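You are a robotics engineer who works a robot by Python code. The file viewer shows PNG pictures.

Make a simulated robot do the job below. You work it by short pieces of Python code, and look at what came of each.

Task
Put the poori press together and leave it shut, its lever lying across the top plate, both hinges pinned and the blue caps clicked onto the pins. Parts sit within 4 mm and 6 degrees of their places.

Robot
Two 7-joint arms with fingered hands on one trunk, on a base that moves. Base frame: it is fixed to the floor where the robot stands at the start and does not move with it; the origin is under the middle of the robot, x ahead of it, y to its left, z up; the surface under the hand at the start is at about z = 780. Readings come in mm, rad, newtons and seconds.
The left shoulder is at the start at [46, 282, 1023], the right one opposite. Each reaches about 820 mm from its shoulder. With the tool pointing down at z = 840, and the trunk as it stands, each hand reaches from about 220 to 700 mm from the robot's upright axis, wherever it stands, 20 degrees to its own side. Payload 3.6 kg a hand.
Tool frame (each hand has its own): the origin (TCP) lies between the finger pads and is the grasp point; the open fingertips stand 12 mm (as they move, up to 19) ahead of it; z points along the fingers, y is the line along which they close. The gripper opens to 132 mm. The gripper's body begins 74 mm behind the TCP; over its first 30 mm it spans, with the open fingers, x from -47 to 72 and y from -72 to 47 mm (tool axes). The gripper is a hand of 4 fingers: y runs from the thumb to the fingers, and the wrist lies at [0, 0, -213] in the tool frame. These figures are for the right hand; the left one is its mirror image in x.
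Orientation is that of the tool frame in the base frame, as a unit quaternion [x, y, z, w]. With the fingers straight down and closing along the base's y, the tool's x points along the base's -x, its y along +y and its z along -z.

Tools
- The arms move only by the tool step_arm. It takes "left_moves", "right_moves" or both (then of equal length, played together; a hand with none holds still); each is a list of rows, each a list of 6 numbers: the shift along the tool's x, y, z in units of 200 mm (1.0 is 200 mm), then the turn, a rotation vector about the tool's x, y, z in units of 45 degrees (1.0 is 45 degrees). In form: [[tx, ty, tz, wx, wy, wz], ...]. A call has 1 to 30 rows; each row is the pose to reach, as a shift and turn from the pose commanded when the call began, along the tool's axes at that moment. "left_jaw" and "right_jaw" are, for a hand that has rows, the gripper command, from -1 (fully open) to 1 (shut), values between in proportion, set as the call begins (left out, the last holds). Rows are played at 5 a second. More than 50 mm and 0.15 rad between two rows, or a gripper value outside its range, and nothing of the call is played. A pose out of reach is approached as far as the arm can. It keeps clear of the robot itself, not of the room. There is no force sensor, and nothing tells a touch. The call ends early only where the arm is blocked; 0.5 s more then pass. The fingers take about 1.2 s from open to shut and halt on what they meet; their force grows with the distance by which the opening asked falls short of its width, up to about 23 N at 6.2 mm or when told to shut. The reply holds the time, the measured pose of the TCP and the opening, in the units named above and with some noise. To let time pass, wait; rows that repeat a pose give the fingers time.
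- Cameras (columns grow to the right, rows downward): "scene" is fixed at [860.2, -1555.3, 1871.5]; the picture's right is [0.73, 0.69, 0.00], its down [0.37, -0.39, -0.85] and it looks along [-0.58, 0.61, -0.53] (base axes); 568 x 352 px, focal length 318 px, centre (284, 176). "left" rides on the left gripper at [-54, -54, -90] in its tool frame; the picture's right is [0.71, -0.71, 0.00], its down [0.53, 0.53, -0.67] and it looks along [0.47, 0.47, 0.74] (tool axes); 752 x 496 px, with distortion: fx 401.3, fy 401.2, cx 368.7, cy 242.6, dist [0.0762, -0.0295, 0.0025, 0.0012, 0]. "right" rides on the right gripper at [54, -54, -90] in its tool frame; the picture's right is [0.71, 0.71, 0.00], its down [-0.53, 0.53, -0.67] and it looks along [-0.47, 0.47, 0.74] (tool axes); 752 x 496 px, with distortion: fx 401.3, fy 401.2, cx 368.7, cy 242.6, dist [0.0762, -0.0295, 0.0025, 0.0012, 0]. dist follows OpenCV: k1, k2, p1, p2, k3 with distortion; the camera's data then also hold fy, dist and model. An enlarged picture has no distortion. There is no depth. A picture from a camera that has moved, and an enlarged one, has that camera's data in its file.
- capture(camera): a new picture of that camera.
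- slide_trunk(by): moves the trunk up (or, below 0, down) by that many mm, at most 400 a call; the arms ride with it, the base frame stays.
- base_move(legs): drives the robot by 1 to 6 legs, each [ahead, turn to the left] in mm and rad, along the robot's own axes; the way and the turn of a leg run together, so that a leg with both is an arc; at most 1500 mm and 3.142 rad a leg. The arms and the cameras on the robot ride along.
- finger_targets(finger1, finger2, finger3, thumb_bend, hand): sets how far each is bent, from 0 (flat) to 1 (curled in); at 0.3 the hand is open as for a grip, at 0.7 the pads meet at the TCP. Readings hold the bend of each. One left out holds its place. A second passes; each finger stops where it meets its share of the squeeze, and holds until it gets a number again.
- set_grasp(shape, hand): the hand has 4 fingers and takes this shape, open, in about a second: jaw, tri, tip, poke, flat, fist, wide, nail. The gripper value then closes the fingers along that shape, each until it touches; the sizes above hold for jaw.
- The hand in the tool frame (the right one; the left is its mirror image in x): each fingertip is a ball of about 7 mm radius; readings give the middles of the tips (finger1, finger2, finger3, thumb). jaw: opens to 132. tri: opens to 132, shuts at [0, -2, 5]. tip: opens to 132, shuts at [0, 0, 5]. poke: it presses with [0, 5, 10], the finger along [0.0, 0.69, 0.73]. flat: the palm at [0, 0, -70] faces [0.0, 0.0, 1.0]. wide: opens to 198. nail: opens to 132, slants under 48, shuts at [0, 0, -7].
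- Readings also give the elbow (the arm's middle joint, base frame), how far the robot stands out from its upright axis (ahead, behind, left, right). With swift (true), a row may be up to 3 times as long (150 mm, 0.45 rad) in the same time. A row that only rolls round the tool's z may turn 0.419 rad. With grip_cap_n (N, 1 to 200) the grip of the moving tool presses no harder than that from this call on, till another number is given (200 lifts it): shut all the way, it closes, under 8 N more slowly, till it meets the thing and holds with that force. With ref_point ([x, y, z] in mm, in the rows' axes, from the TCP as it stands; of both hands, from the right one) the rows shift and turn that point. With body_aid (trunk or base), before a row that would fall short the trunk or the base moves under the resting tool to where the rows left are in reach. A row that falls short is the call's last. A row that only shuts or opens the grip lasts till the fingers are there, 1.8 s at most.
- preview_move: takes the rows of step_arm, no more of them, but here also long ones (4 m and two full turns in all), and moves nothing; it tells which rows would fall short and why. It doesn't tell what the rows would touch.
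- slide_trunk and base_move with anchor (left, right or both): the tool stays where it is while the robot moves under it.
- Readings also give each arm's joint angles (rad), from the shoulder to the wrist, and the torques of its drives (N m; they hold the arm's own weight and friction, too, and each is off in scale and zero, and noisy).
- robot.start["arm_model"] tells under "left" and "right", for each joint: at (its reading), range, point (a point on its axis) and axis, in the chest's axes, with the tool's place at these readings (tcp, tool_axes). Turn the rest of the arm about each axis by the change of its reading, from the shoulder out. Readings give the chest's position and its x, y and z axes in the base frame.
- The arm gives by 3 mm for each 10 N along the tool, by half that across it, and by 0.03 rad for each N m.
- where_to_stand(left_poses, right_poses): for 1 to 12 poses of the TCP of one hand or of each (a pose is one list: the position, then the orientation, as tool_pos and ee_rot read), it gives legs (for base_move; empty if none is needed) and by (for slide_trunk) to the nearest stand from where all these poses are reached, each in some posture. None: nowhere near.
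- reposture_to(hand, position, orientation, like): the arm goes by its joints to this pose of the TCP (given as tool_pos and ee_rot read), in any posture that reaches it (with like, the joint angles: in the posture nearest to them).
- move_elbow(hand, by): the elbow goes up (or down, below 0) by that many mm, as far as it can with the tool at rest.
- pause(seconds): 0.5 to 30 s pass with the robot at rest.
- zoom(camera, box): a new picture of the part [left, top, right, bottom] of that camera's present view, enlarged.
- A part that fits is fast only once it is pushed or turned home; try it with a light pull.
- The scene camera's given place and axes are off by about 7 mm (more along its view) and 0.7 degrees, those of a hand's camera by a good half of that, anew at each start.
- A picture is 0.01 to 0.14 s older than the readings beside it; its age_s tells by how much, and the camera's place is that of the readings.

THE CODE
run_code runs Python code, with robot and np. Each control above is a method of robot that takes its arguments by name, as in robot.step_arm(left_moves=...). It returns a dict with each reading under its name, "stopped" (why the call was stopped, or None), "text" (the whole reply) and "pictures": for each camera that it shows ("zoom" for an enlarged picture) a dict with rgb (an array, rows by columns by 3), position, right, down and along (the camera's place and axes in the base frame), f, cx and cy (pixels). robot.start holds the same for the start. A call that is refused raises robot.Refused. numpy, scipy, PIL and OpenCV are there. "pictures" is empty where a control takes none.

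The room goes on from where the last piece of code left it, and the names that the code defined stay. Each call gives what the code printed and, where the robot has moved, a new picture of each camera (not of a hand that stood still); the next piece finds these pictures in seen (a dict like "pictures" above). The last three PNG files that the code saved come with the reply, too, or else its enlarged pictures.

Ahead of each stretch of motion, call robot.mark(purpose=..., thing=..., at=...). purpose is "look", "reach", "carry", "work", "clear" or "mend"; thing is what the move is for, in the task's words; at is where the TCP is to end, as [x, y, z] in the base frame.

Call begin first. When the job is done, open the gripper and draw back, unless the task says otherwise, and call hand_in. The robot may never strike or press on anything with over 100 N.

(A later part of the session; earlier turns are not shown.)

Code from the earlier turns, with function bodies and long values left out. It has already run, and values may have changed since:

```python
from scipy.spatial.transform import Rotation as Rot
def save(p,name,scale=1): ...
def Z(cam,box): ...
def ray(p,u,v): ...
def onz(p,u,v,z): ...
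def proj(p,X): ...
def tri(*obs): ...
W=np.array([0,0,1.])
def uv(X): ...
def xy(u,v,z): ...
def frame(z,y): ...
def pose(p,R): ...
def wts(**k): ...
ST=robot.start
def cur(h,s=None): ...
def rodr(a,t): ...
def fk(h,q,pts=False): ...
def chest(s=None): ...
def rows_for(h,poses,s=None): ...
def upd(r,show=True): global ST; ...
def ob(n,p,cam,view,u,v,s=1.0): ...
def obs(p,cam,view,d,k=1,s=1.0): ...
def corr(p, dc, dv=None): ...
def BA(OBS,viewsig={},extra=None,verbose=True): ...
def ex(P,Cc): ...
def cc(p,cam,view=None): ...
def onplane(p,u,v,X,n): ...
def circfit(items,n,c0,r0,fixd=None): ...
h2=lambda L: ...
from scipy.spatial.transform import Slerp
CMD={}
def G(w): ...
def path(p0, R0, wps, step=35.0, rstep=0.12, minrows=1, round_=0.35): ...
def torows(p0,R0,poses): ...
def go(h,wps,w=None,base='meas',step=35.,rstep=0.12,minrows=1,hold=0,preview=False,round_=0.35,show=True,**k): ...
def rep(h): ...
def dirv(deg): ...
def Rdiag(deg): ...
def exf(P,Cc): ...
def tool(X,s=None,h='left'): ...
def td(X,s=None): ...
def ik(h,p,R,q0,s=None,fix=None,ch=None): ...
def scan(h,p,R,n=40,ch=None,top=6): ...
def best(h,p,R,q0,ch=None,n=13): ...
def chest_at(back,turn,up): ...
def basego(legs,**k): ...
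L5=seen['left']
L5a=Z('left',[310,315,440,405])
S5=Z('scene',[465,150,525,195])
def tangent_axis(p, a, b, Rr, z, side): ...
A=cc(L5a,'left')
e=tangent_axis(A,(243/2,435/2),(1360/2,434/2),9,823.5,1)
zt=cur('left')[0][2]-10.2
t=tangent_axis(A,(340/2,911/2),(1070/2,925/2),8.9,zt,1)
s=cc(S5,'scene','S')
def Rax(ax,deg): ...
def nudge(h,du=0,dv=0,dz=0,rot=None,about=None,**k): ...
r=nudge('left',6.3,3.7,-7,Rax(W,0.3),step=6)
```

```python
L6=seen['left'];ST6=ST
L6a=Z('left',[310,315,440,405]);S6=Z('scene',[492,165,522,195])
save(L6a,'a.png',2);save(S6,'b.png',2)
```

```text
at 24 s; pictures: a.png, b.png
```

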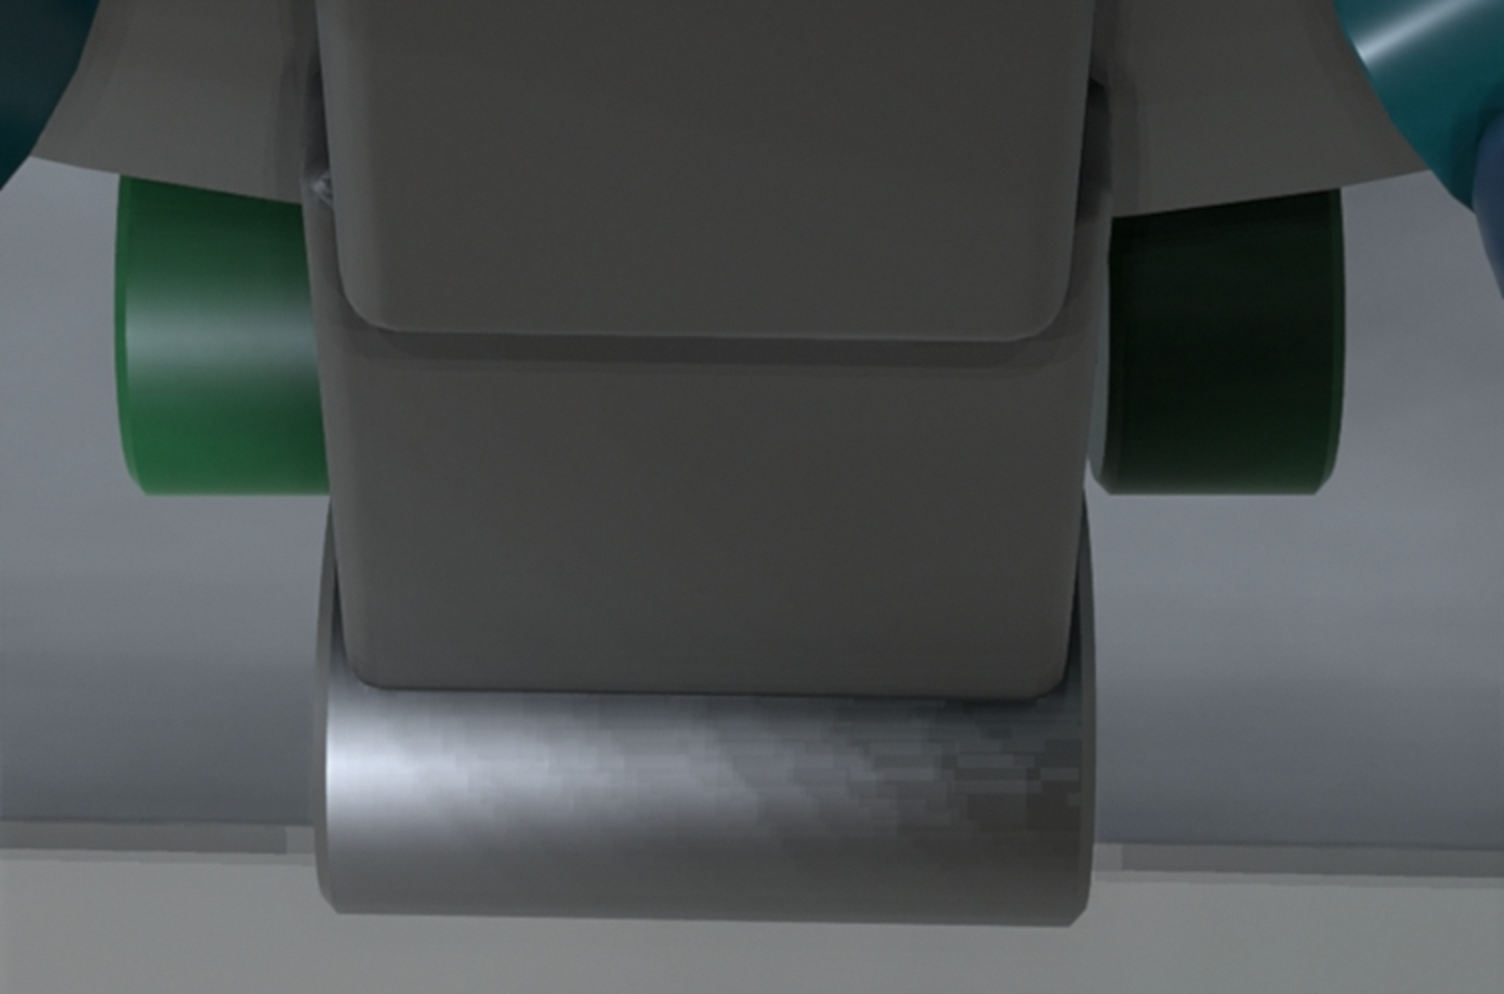

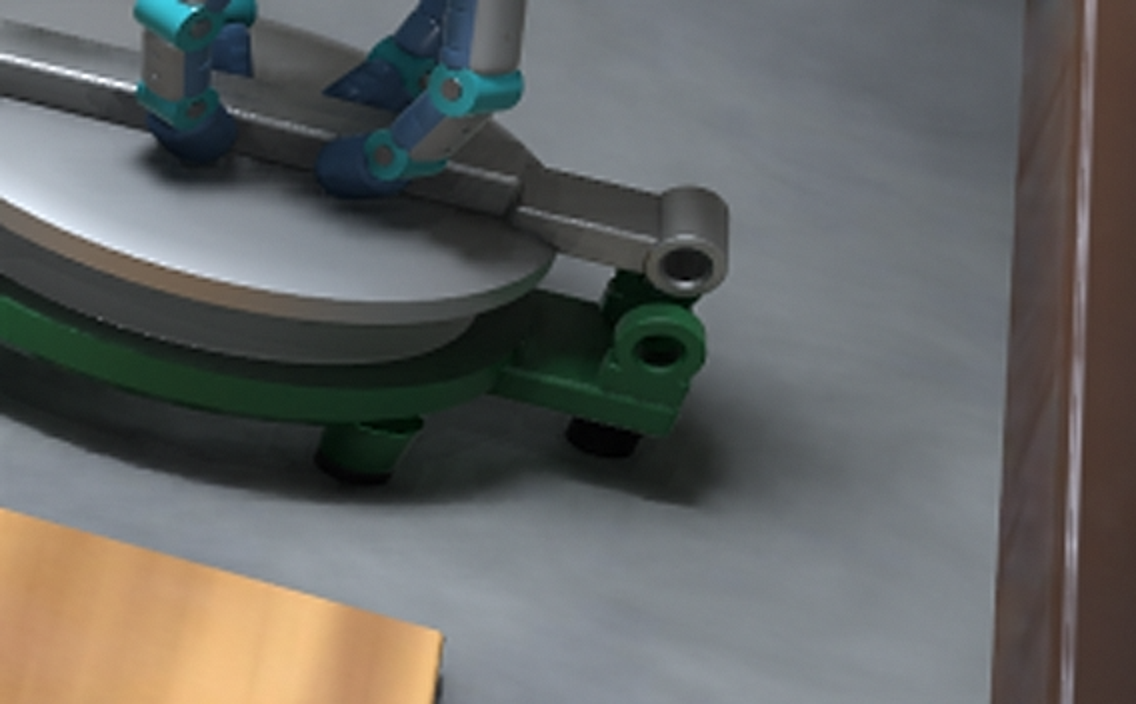

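```python
A=cc(L6a,'left')
e=tangent_axis(A,(148/2,494/2),(1315/2,493/2),9,823.5,1);print('ear axis',[uv(x) for x in e])
print('ear faces',[uv(onz(A,u/2,v/2,823.5+6.5)) for u,v in [(114,300),(1345,300),(1108,320)]])
zt=cur('left')[0][2]-10.2
t=tangent_axis(A,(340/2,913/2),(1070/2,927/2),8.9,zt,1);print('tube axis',[uv(x) for x in t],zt)
print('tube faces',[uv(onz(A,u/2,v/2,zt+5)) for u,v in [(313,745),(1096,760)]])
s=cc(S6,'scene','S')
print('scene tube',uv(onz(s,686/2,264/2,zt)),'ear',uv(onz(s,659/2,350/2,823.5)))
```

```text
ear axis [array([830.74, 449.08, 823.5 ]), array([829.76, 499.51, 823.5 ])]
ear faces [array([822.82, 448.55, 830.  ]), array([821.95, 499.69, 830.  ]), array([823.54, 489.96, 830.  ])]
tube axis [array([828.83, 458.96, 843.6 ]), array([829.38, 487.86, 843.6 ])] 843.5999999999999
tube faces [array([825.32, 457.97, 848.6 ]), array([825.86, 488.46, 848.6 ])]
scene tube [828.67 454.85 843.6 ] ear [829.52 443.24 823.5 ]
at 24 s; pictures: none, as the robot has not moved
```

```python
pc,Rc_=CMD['left']
r=go('left',[(pc+xy(1.3,0.9,-1.5),Rc_),(pc+xy(1.3,0.9,-12),Rc_)],base='cmd',step=3.5,round_=0.1)
L7a=Z('left',[310,315,440,405]);S7=Z('scene',[492,165,522,195])
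save(L7a,'a.png',2);save(S7,'b.png',2)
```

```text
t 25.1 stopped None left uv [737.31 471.99 842.2 ] z [-0.006, 0.005, -1.0] y [0.716, -0.698, -0.007] w 35.8 bend [0.61, 0.61, 0.62, 0.6]
  err [-2.19 -1.32  1.2 ] [ 0.26  0.32 -0.38]
  tips [[-23.2, -0.7, 4.0], [0.0, 23.1, 3.8], [21.4, 0.3, 4.5], [-0.2, -21.0, 3.6]] 
  q [-0.997, 0.798, 1.328, 1.897, -1.733, 1.901, -2.944] tq [-6.78, 8.53, 6.36, 0.68, -0.09, 0.11, 0.03] elbow [555.53 680.91 970.1 ] chest [  61.41  481.53 1029.2 ]
at 25 s; pictures: scene, left, a.png, b.png
```

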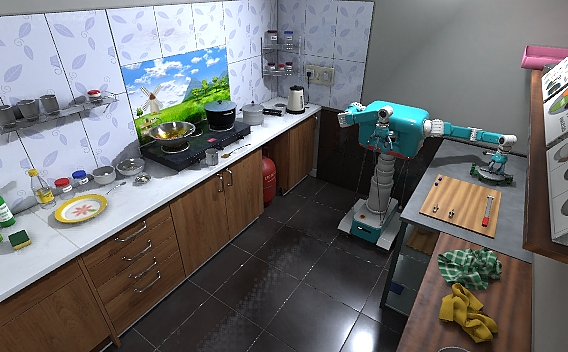

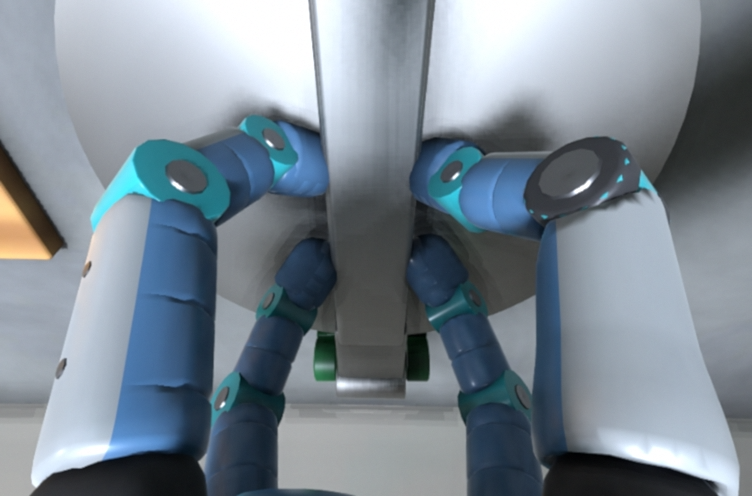

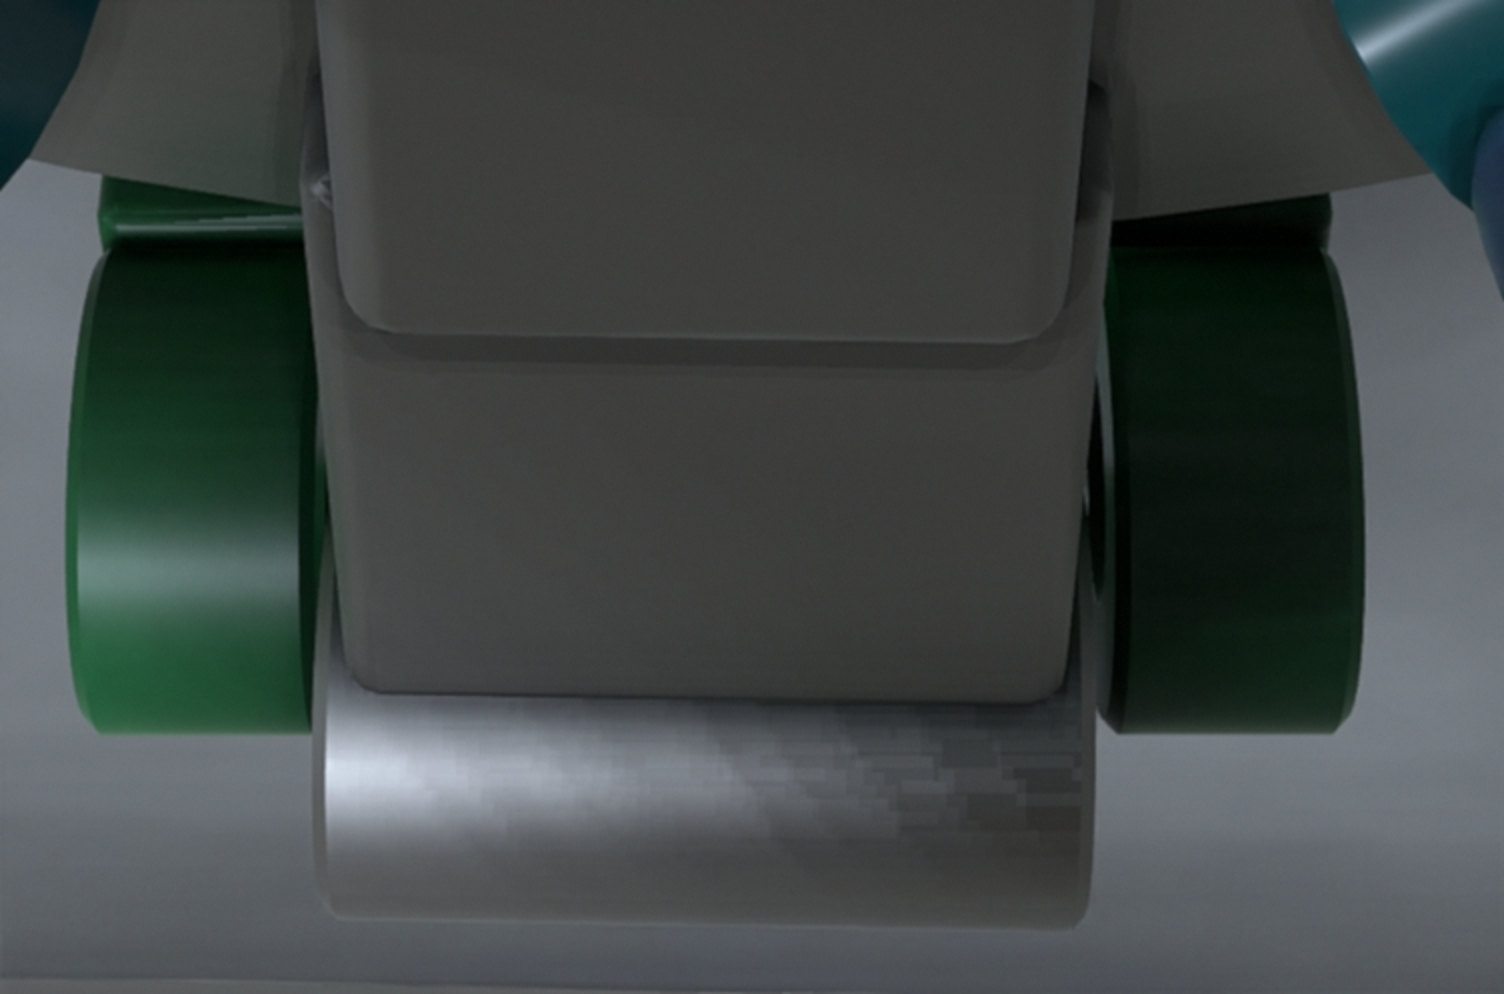

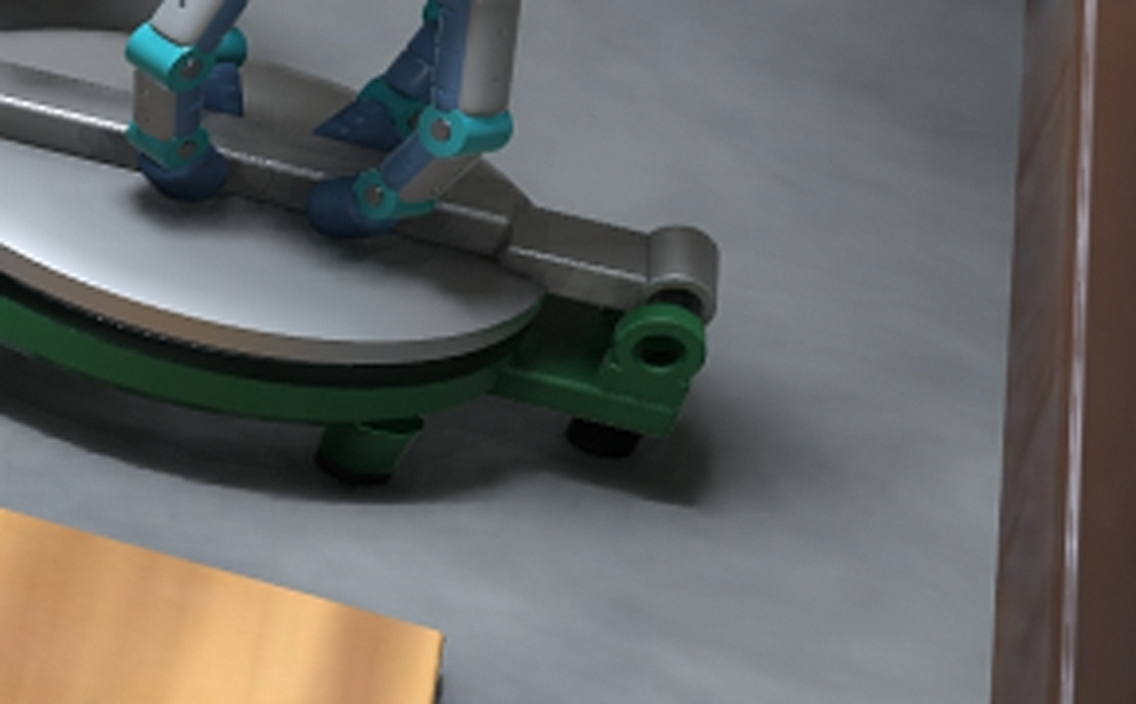

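```python
r=nudge('left',0,0.3,-9.5,step=3.5)
L8a=Z('left',[310,315,440,405]);S8=Z('scene',[465,150,525,195])
save(L8a,'a.png',2);save(S8,'b.png',2)
```

```text
t 26.4 stopped None left uv [737.51 474.09 834.5 ] z [-0.005, 0.003, -1.0] y [0.719, -0.695, -0.005] w 35.2 bend [0.61, 0.61, 0.62, 0.6]
  err [-1.99  0.48  3.  ] [ 0.15  0.29 -0.13]
  tips [[-23.2, -0.7, 4.0], [0.0, 23.1, 3.8], [21.4, 0.3, 4.5], [-0.2, -21.0, 3.6]] 
  q [-0.991, 0.785, 1.309, 1.894, -1.745, 1.883, -2.951] tq [-6.93, 8.84, 5.71, 0.25, -0.37, 0.2, 0.18] elbow [553.17 681.88 967.2 ] chest [  61.21  481.57 1029.2 ]
at 26 s; pictures: scene, left, a.png, b.png
```

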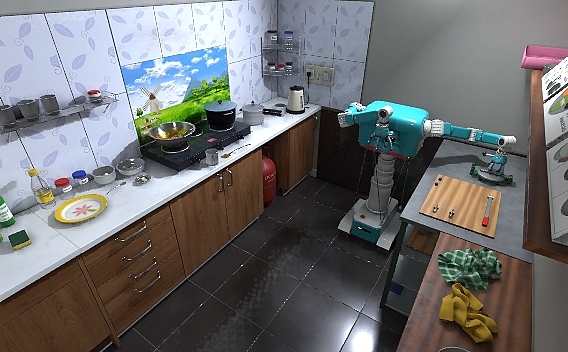

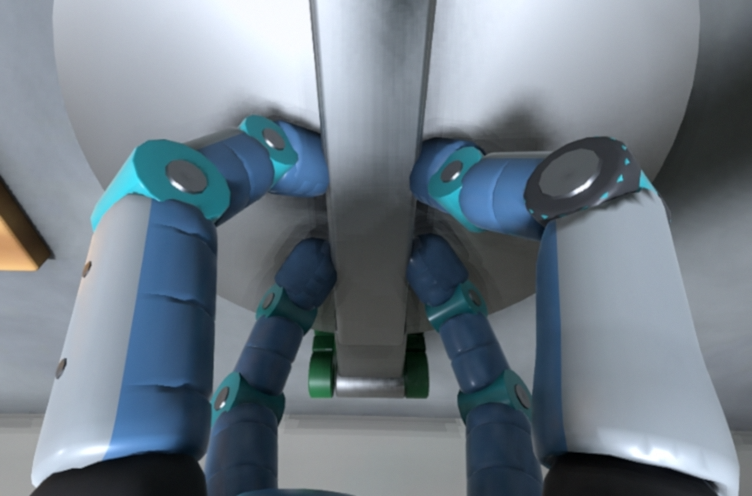

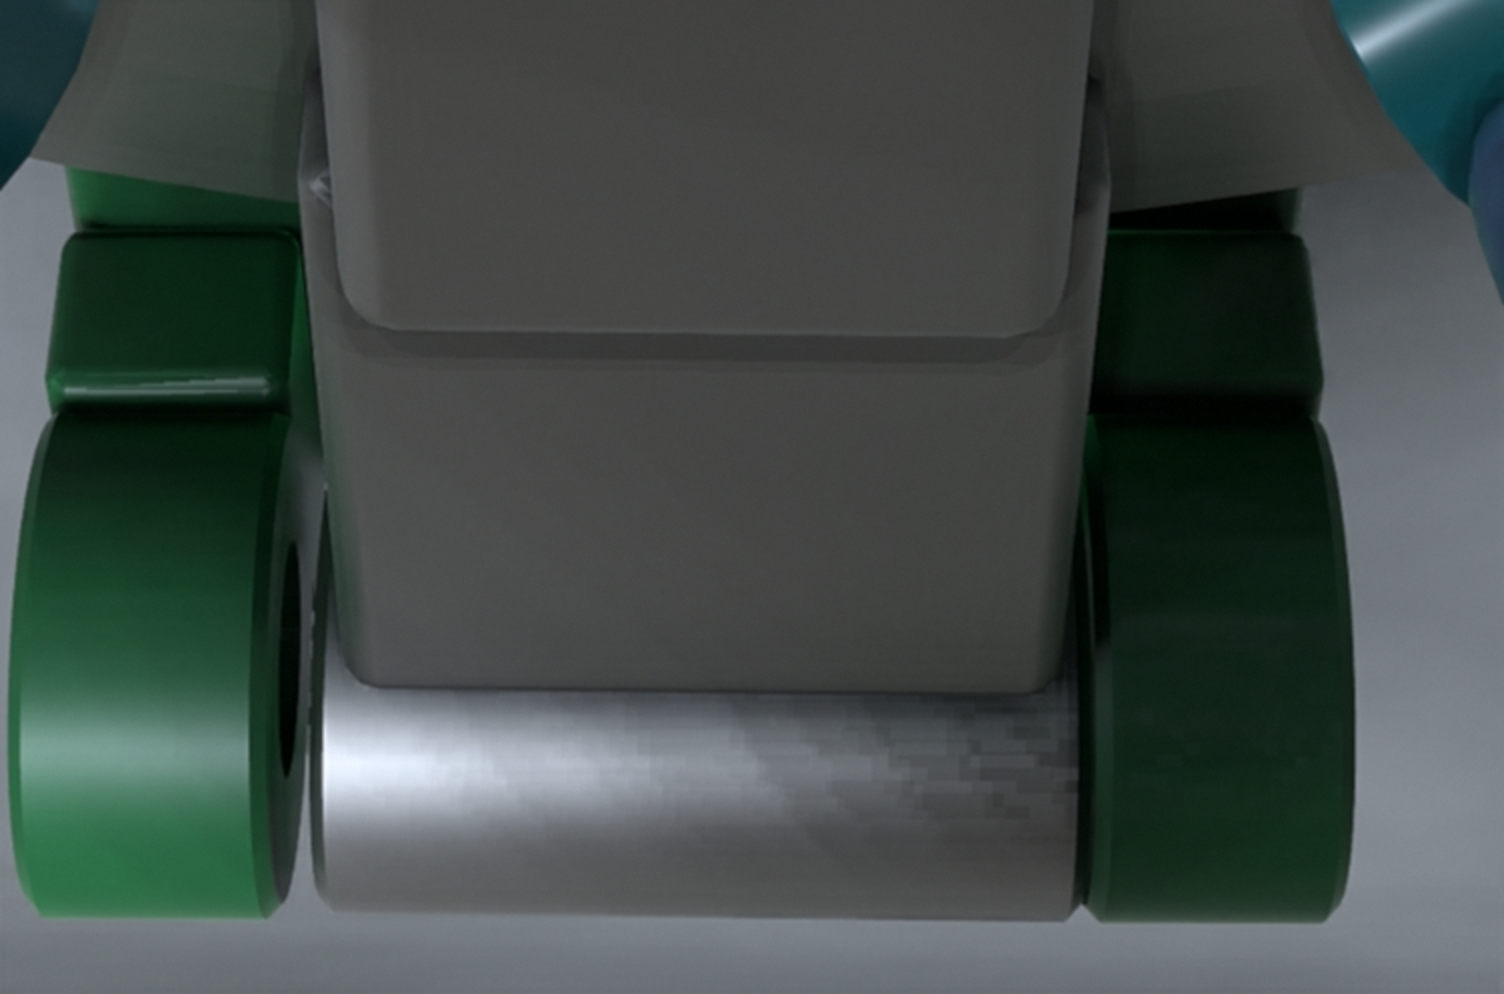

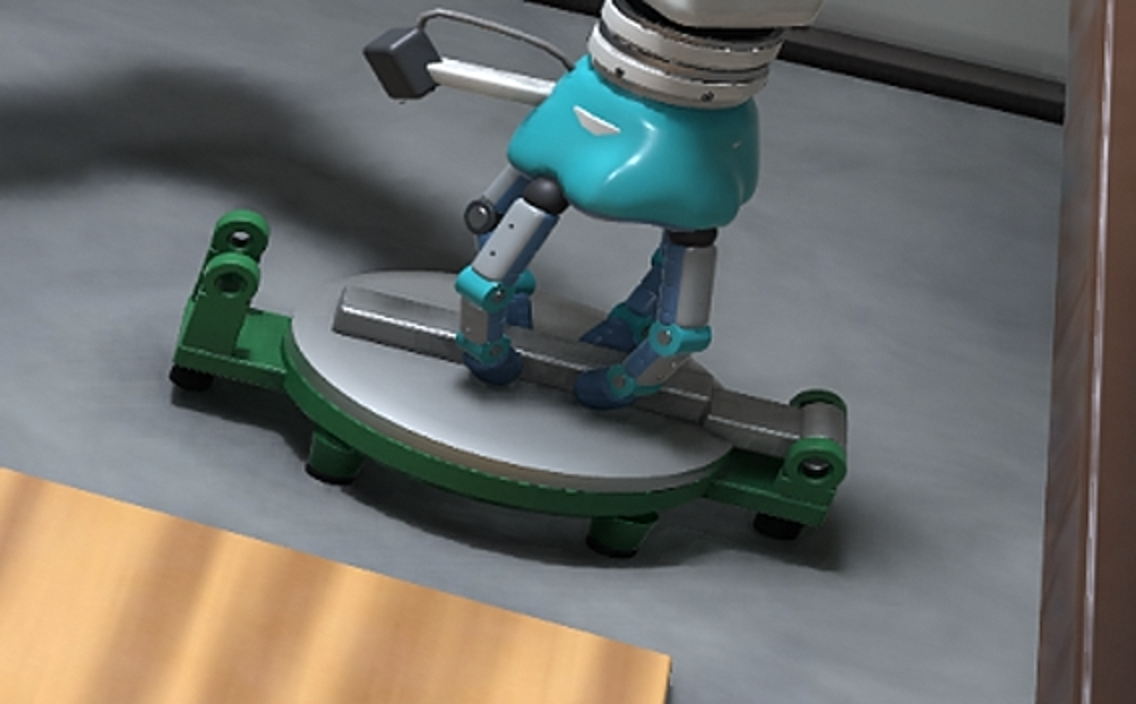

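```python
ST8=ST
pc,Rc_=CMD['left']
robot.mark(purpose='clear',thing='top plate',at=[float(x) for x in pc+[0,0,45]])
r=go('left',[(pc+[0,0,1.5],Rc_)],w=52,base='cmd',hold=2)
L9a=Z('left',[310,315,440,405]);save(L9a,'a.png',2)
pc,Rc_=CMD['left']
ph=xy(580,-110,845);Rpin=Rdiag(90)
Rm=Slerp([0,1],Rot.from_matrix([Rc_,Rpin]))
wp=[(pc+[0,0,50],Rc_),(ph+(pc-ph)*[.15,.15,0]+[0,0,35],Rm(0.95).as_matrix()),(ph,Rpin)]
go('left',wp,base='cmd',step=40,rstep=0.13,preview=True)
```

```text
t 27.5 stopped None left uv [735.77 474.02 835.2 ] z [-0.004, 0.005, -1.0] y [0.721, -0.693, -0.006] w 53.9 bend [0.54, 0.54, 0.55, 0.53]
  err [-3.73  0.41  2.2 ] [0.29 0.21 0.03]
  tips [[-33.2, 0.0, 5.1], [-0.8, 34.0, 4.7], [31.9, -0.2, 5.4], [0.0, -34.0, 5.2]] 
  q [-0.993, 0.785, 1.311, 1.897, -1.745, 1.885, -2.946] tq [-6.87, 7.89, 4.44, 0.5, -0.12, 0.08, 0.05] elbow [557.7  685.28 968.7 ] chest [  60.82  481.64 1029.2 ]
20 rows: left hand would fall short: row 17, 18, 19, 20 (row 17: joint 1, 2 at its end (1 is at the shoulder); short by 5.0 mm and 0.017 rad; another posture of the arm reaches the last pose; with body_aid the robot looks for a place from which the rows are in reach)
left fingertips at the last pose, as now bent (base frame): [[615.0, -16.0, 839.0], [607.0, 30.0, 840.0], [561.0, 20.0, 840.0], [569.0, -25.0, 840.0]]
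at 28 s; pictures: scene, left, a.png
```

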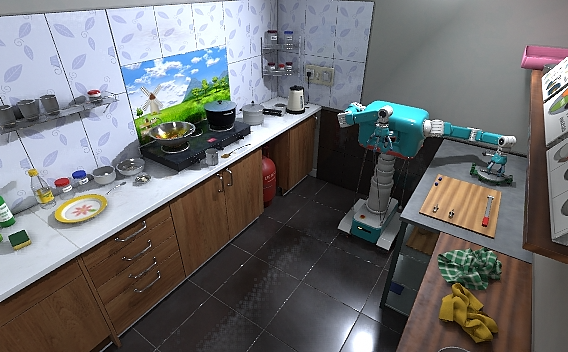

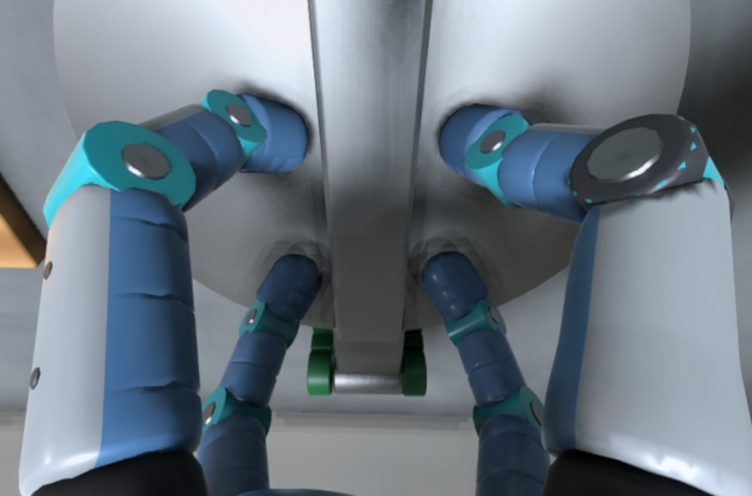

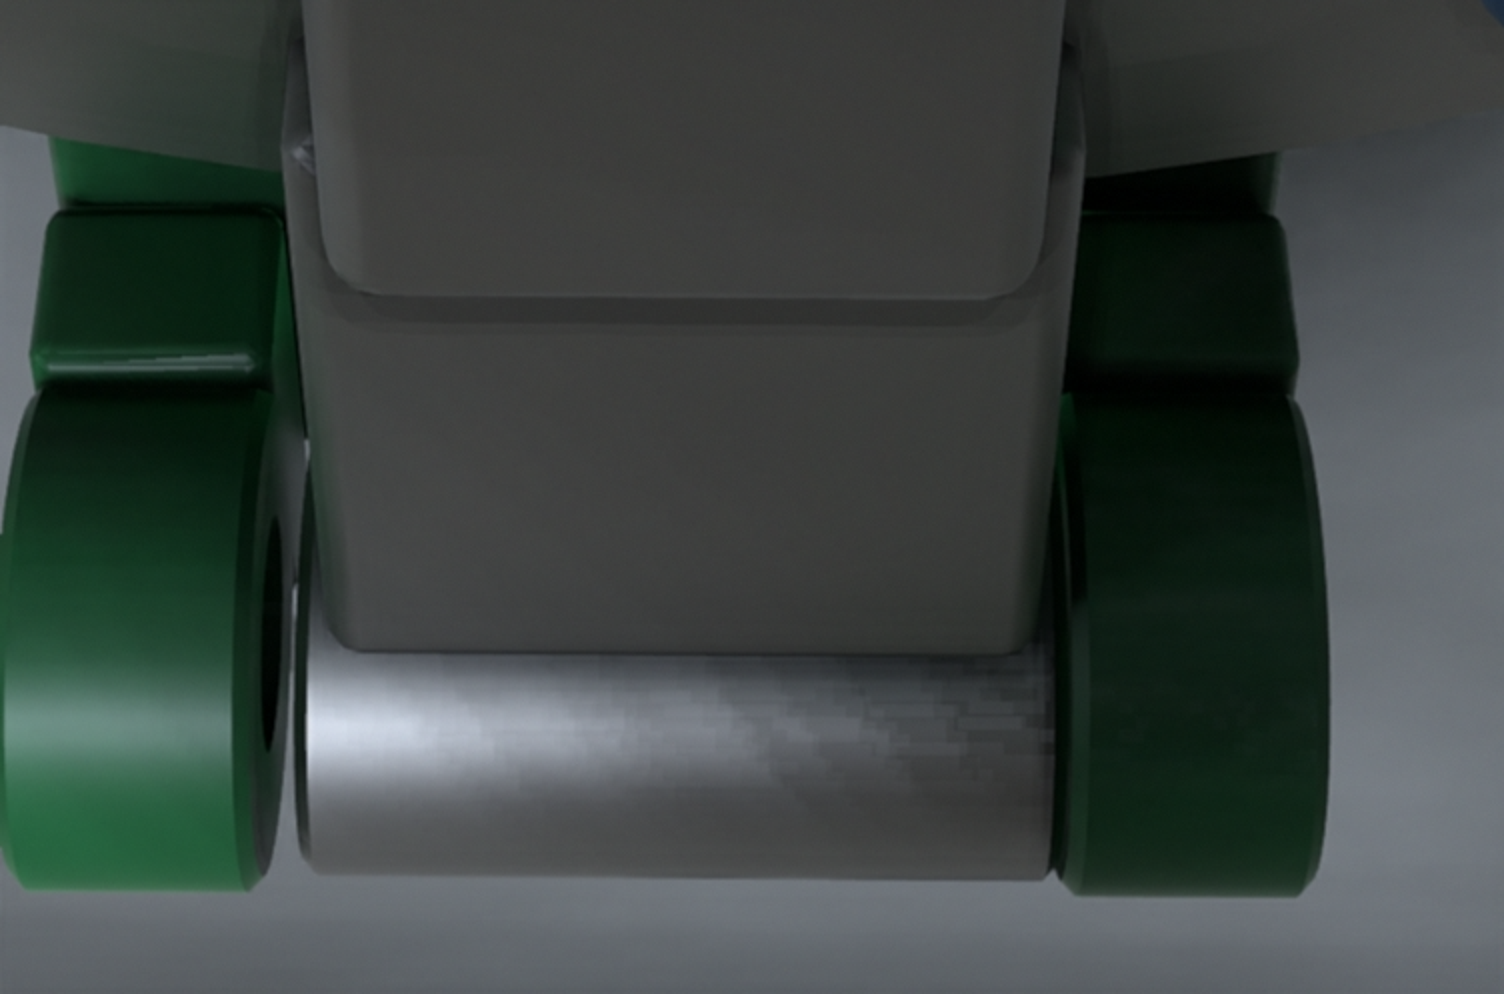

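```python
def trunk(by,**k):
    c0=np.array(ST['chest position']);r=upd(robot.slide_trunk(by=by,**k),False);c1=np.array(ST['chest position'])
    if not k:
        for h in list(CMD): CMD[h]=(CMD[h][0]+(c1-c0),CMD[h][1])
    print('chest',uv(c1),r['chest axes'],r['stopped']);return r
robot.mark(purpose='clear',thing='top plate',at=[float(x) for x in pc+[0,0,75]])
r=trunk(75);rep('left')
pc,Rc_=cur('left')
for nm,ph in dict(p2=xy(580,-110,845),p1=xy(500,-108,845),p2short=xy(580,-65,845)).items():
    wp=[(ph+(pc-ph)*[.15,.15,0]+[0,0,35],Rm(0.95).as_matrix()),(ph,Rpin)]
    print(nm);go('left',wp,step=40,rstep=0.13,preview=True)
L10a=Z('left',[300,200,450,320]);save(L10a,'a.png',2);S10=Z('scene',[492,165,522,195]);save(S10,'b.png',2)
```

```text
chest [  59.85  490.29 1101.5 ] [[0.1524, -0.9872, -0.0479], [0.9883, 0.1526, -0.0002], [0.0075, -0.0473, 0.9989]] None
t 28.9 stopped None left uv [737.12 473.65 908.6 ] z [-0.004, 0.005, -1.0] y [0.721, -0.693, -0.006] w 51.2 bend [0.54, 0.54, 0.54, 0.55]
  err [-1.41 -8.6   3.3 ] [0.29 0.21 0.03]
  tips [[-33.2, 0.0, 5.1], [-0.5, 33.6, 4.9], [33.0, -0.7, 4.9], [0.3, -31.7, 4.9]] 
  q [-1.159, 0.859, 1.255, 1.895, -1.653, 1.742, -2.901] tq [-6.96, 6.41, 4.95, -0.28, -0.06, 0.13, 0.08] elbow [ 562.97  698.21 1077.6 ] chest [  59.85  490.29 1101.5 ]
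p2
19 rows: every row is in reach
left fingertips at the last pose, as now bent (base frame): [[617.0, -16.0, 841.0], [608.0, 30.0, 841.0], [563.0, 21.0, 841.0], [572.0, -24.0, 841.0]]
p1
19 rows: every row is in reach
left fingertips at the last pose, as now bent (base frame): [[538.0, -29.0, 841.0], [530.0, 16.0, 841.0], [484.0, 8.0, 841.0], [493.0, -37.0, 841.0]]
p2short
17 rows: every row is in reach
left fingertips at the last pose, as now bent (base frame): [[609.0, 28.0, 841.0], [600.0, 74.0, 841.0], [554.0, 65.0, 841.0], [563.0, 20.0, 841.0]]
at 29 s; pictures: scene, right, left, a.png, b.png
```

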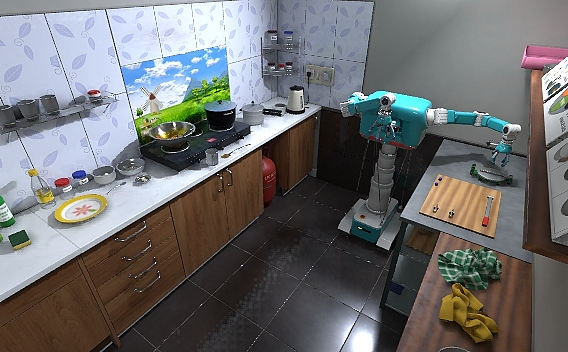

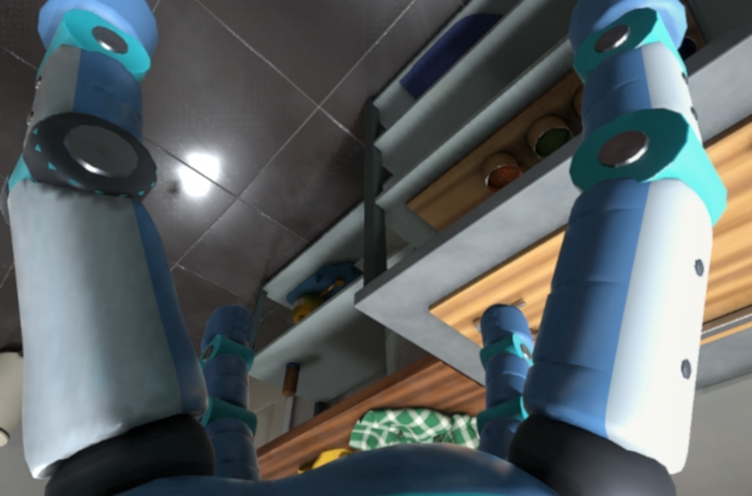

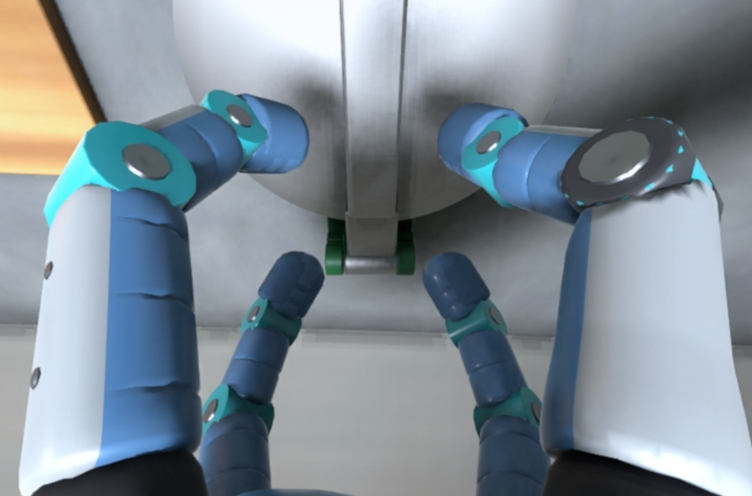

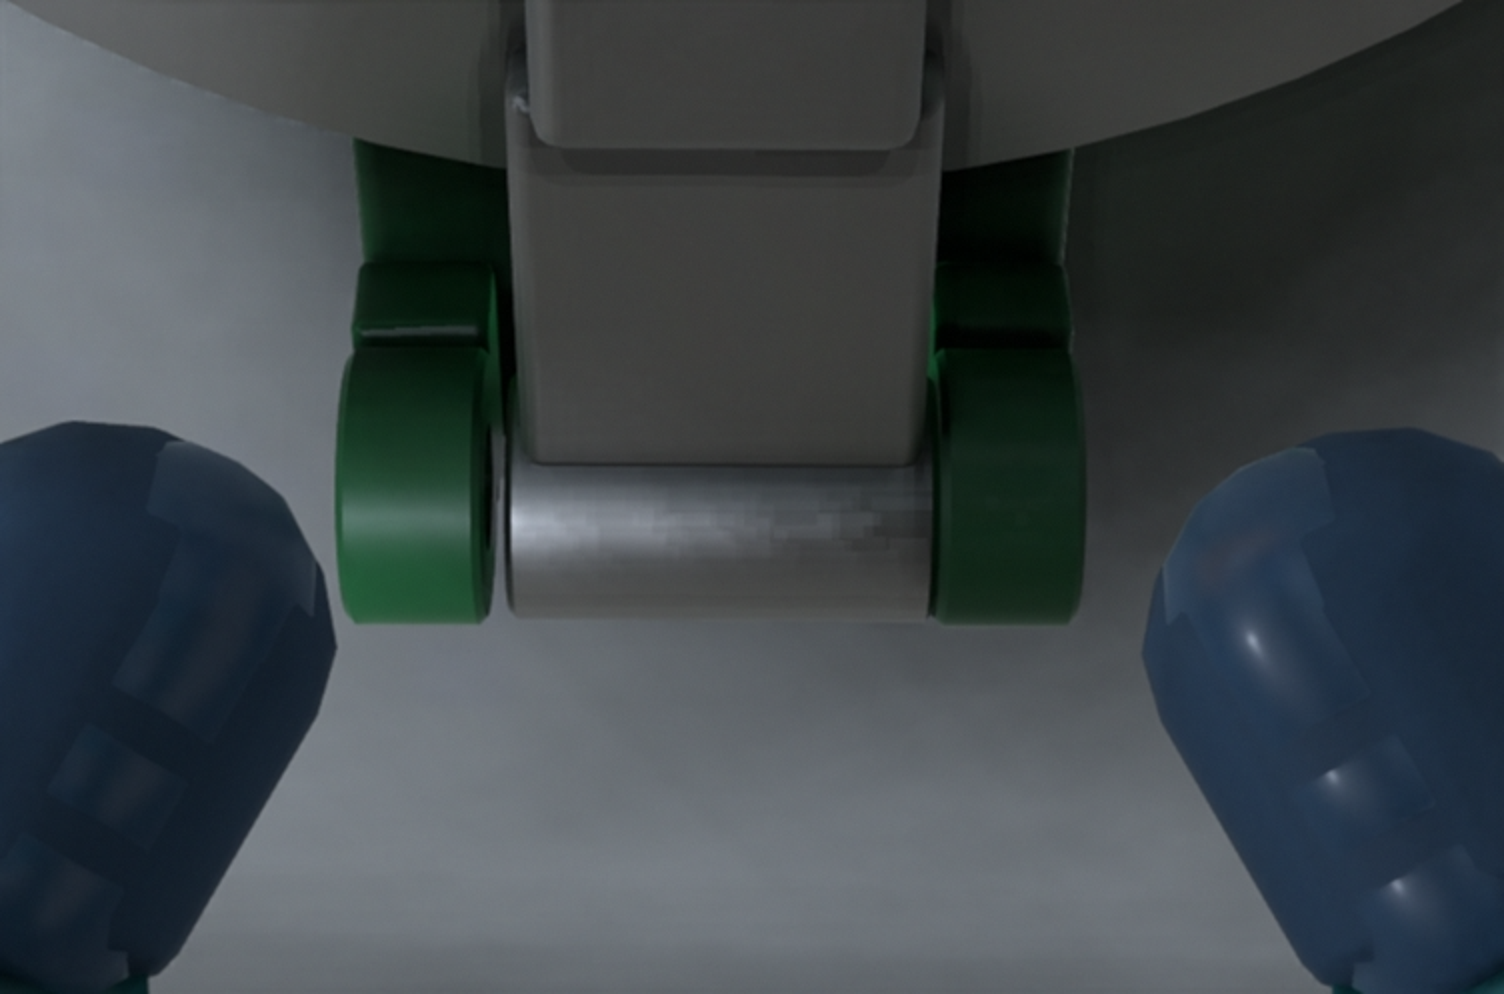

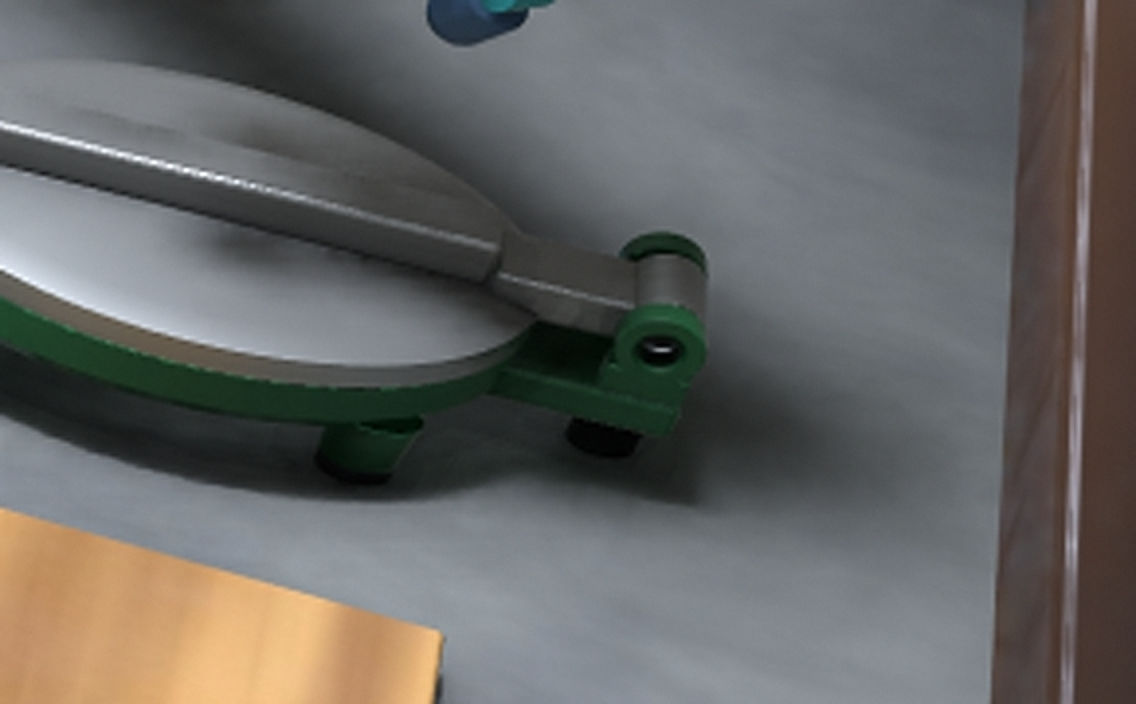

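```python
ph=xy(580,-110,845)
wp=[(ph+(pc-ph)*[.15,.15,0]+[0,0,30],Rm(0.95).as_matrix()),(ph,Rpin)]
go('left',wp+[(xy(580,-114,804),Rpin)],step=40,rstep=0.13,preview=True)
robot.mark(purpose='reach',thing='hinge pin',at=[float(x) for x in xy(580,-110,806)])
r=go('left',wp,w=54,step=40,rstep=0.13)
```

```text
20 rows: left hand would fall short: row 19, 20 (row 19: the arm is stretched; short by 9.0 mm and 0.0 rad; the last pose is in reach with the trunk moved by -50.0 mm; with body_aid the robot looks for a place from which the rows are in reach)
left fingertips at the last pose, as now bent (base frame): [[618.0, -20.0, 800.0], [609.0, 26.0, 800.0], [564.0, 17.0, 800.0], [573.0, -28.0, 800.0]]
t 33.7 stopped None left uv [ 577.89 -109.68  847.4 ] z [-0.0, -0.004, -1.0] y [0.708, 0.706, -0.003] w 53.8 bend [0.54, 0.54, 0.54, 0.54]
  err [-2.11  0.32  2.4 ] [-0.26  0.01 -0.08]
  tips [[-33.2, 0.0, 5.1], [0.2, 33.9, 5.2], [34.1, 0.2, 5.2], [0.2, -34.0, 5.2]] 
  q [1.26, 0.813, -0.684, 0.309, -2.037, 1.555, -1.056] tq [15.96, 8.13, 1.21, 1.9, -0.04, 0.11, 0.08] elbow [ 474.91  162.37 1079.1 ] chest [  60.48  490.37 1099.5 ]
at 34 s; pictures: scene, left
```

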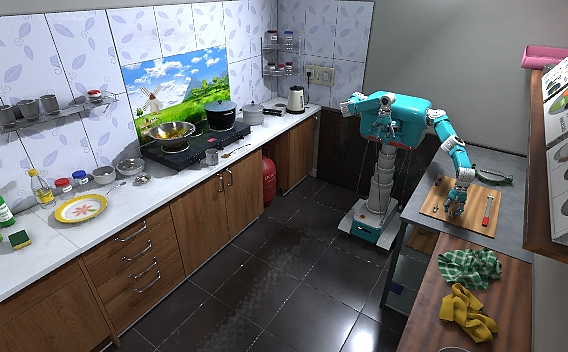

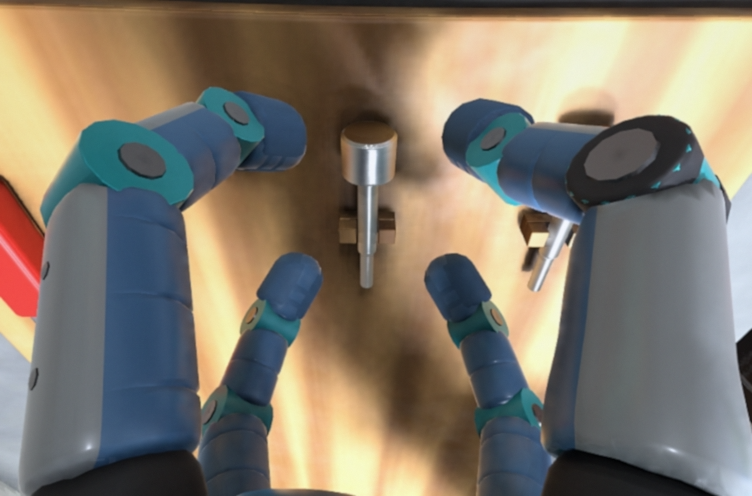

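```python
L11=seen['left'];ST11=ST
L11a=Z('left',[290,105,450,300]);L11b=Z('left',[320,110,420,200]);L11c=Z('left',[490,190,620,300])
save(L11a,'a.png',2);save(L11b,'b.png',2);save(L11c,'c.png',2)
```

```text
at 34 s; pictures: a.png, b.png, c.png
```

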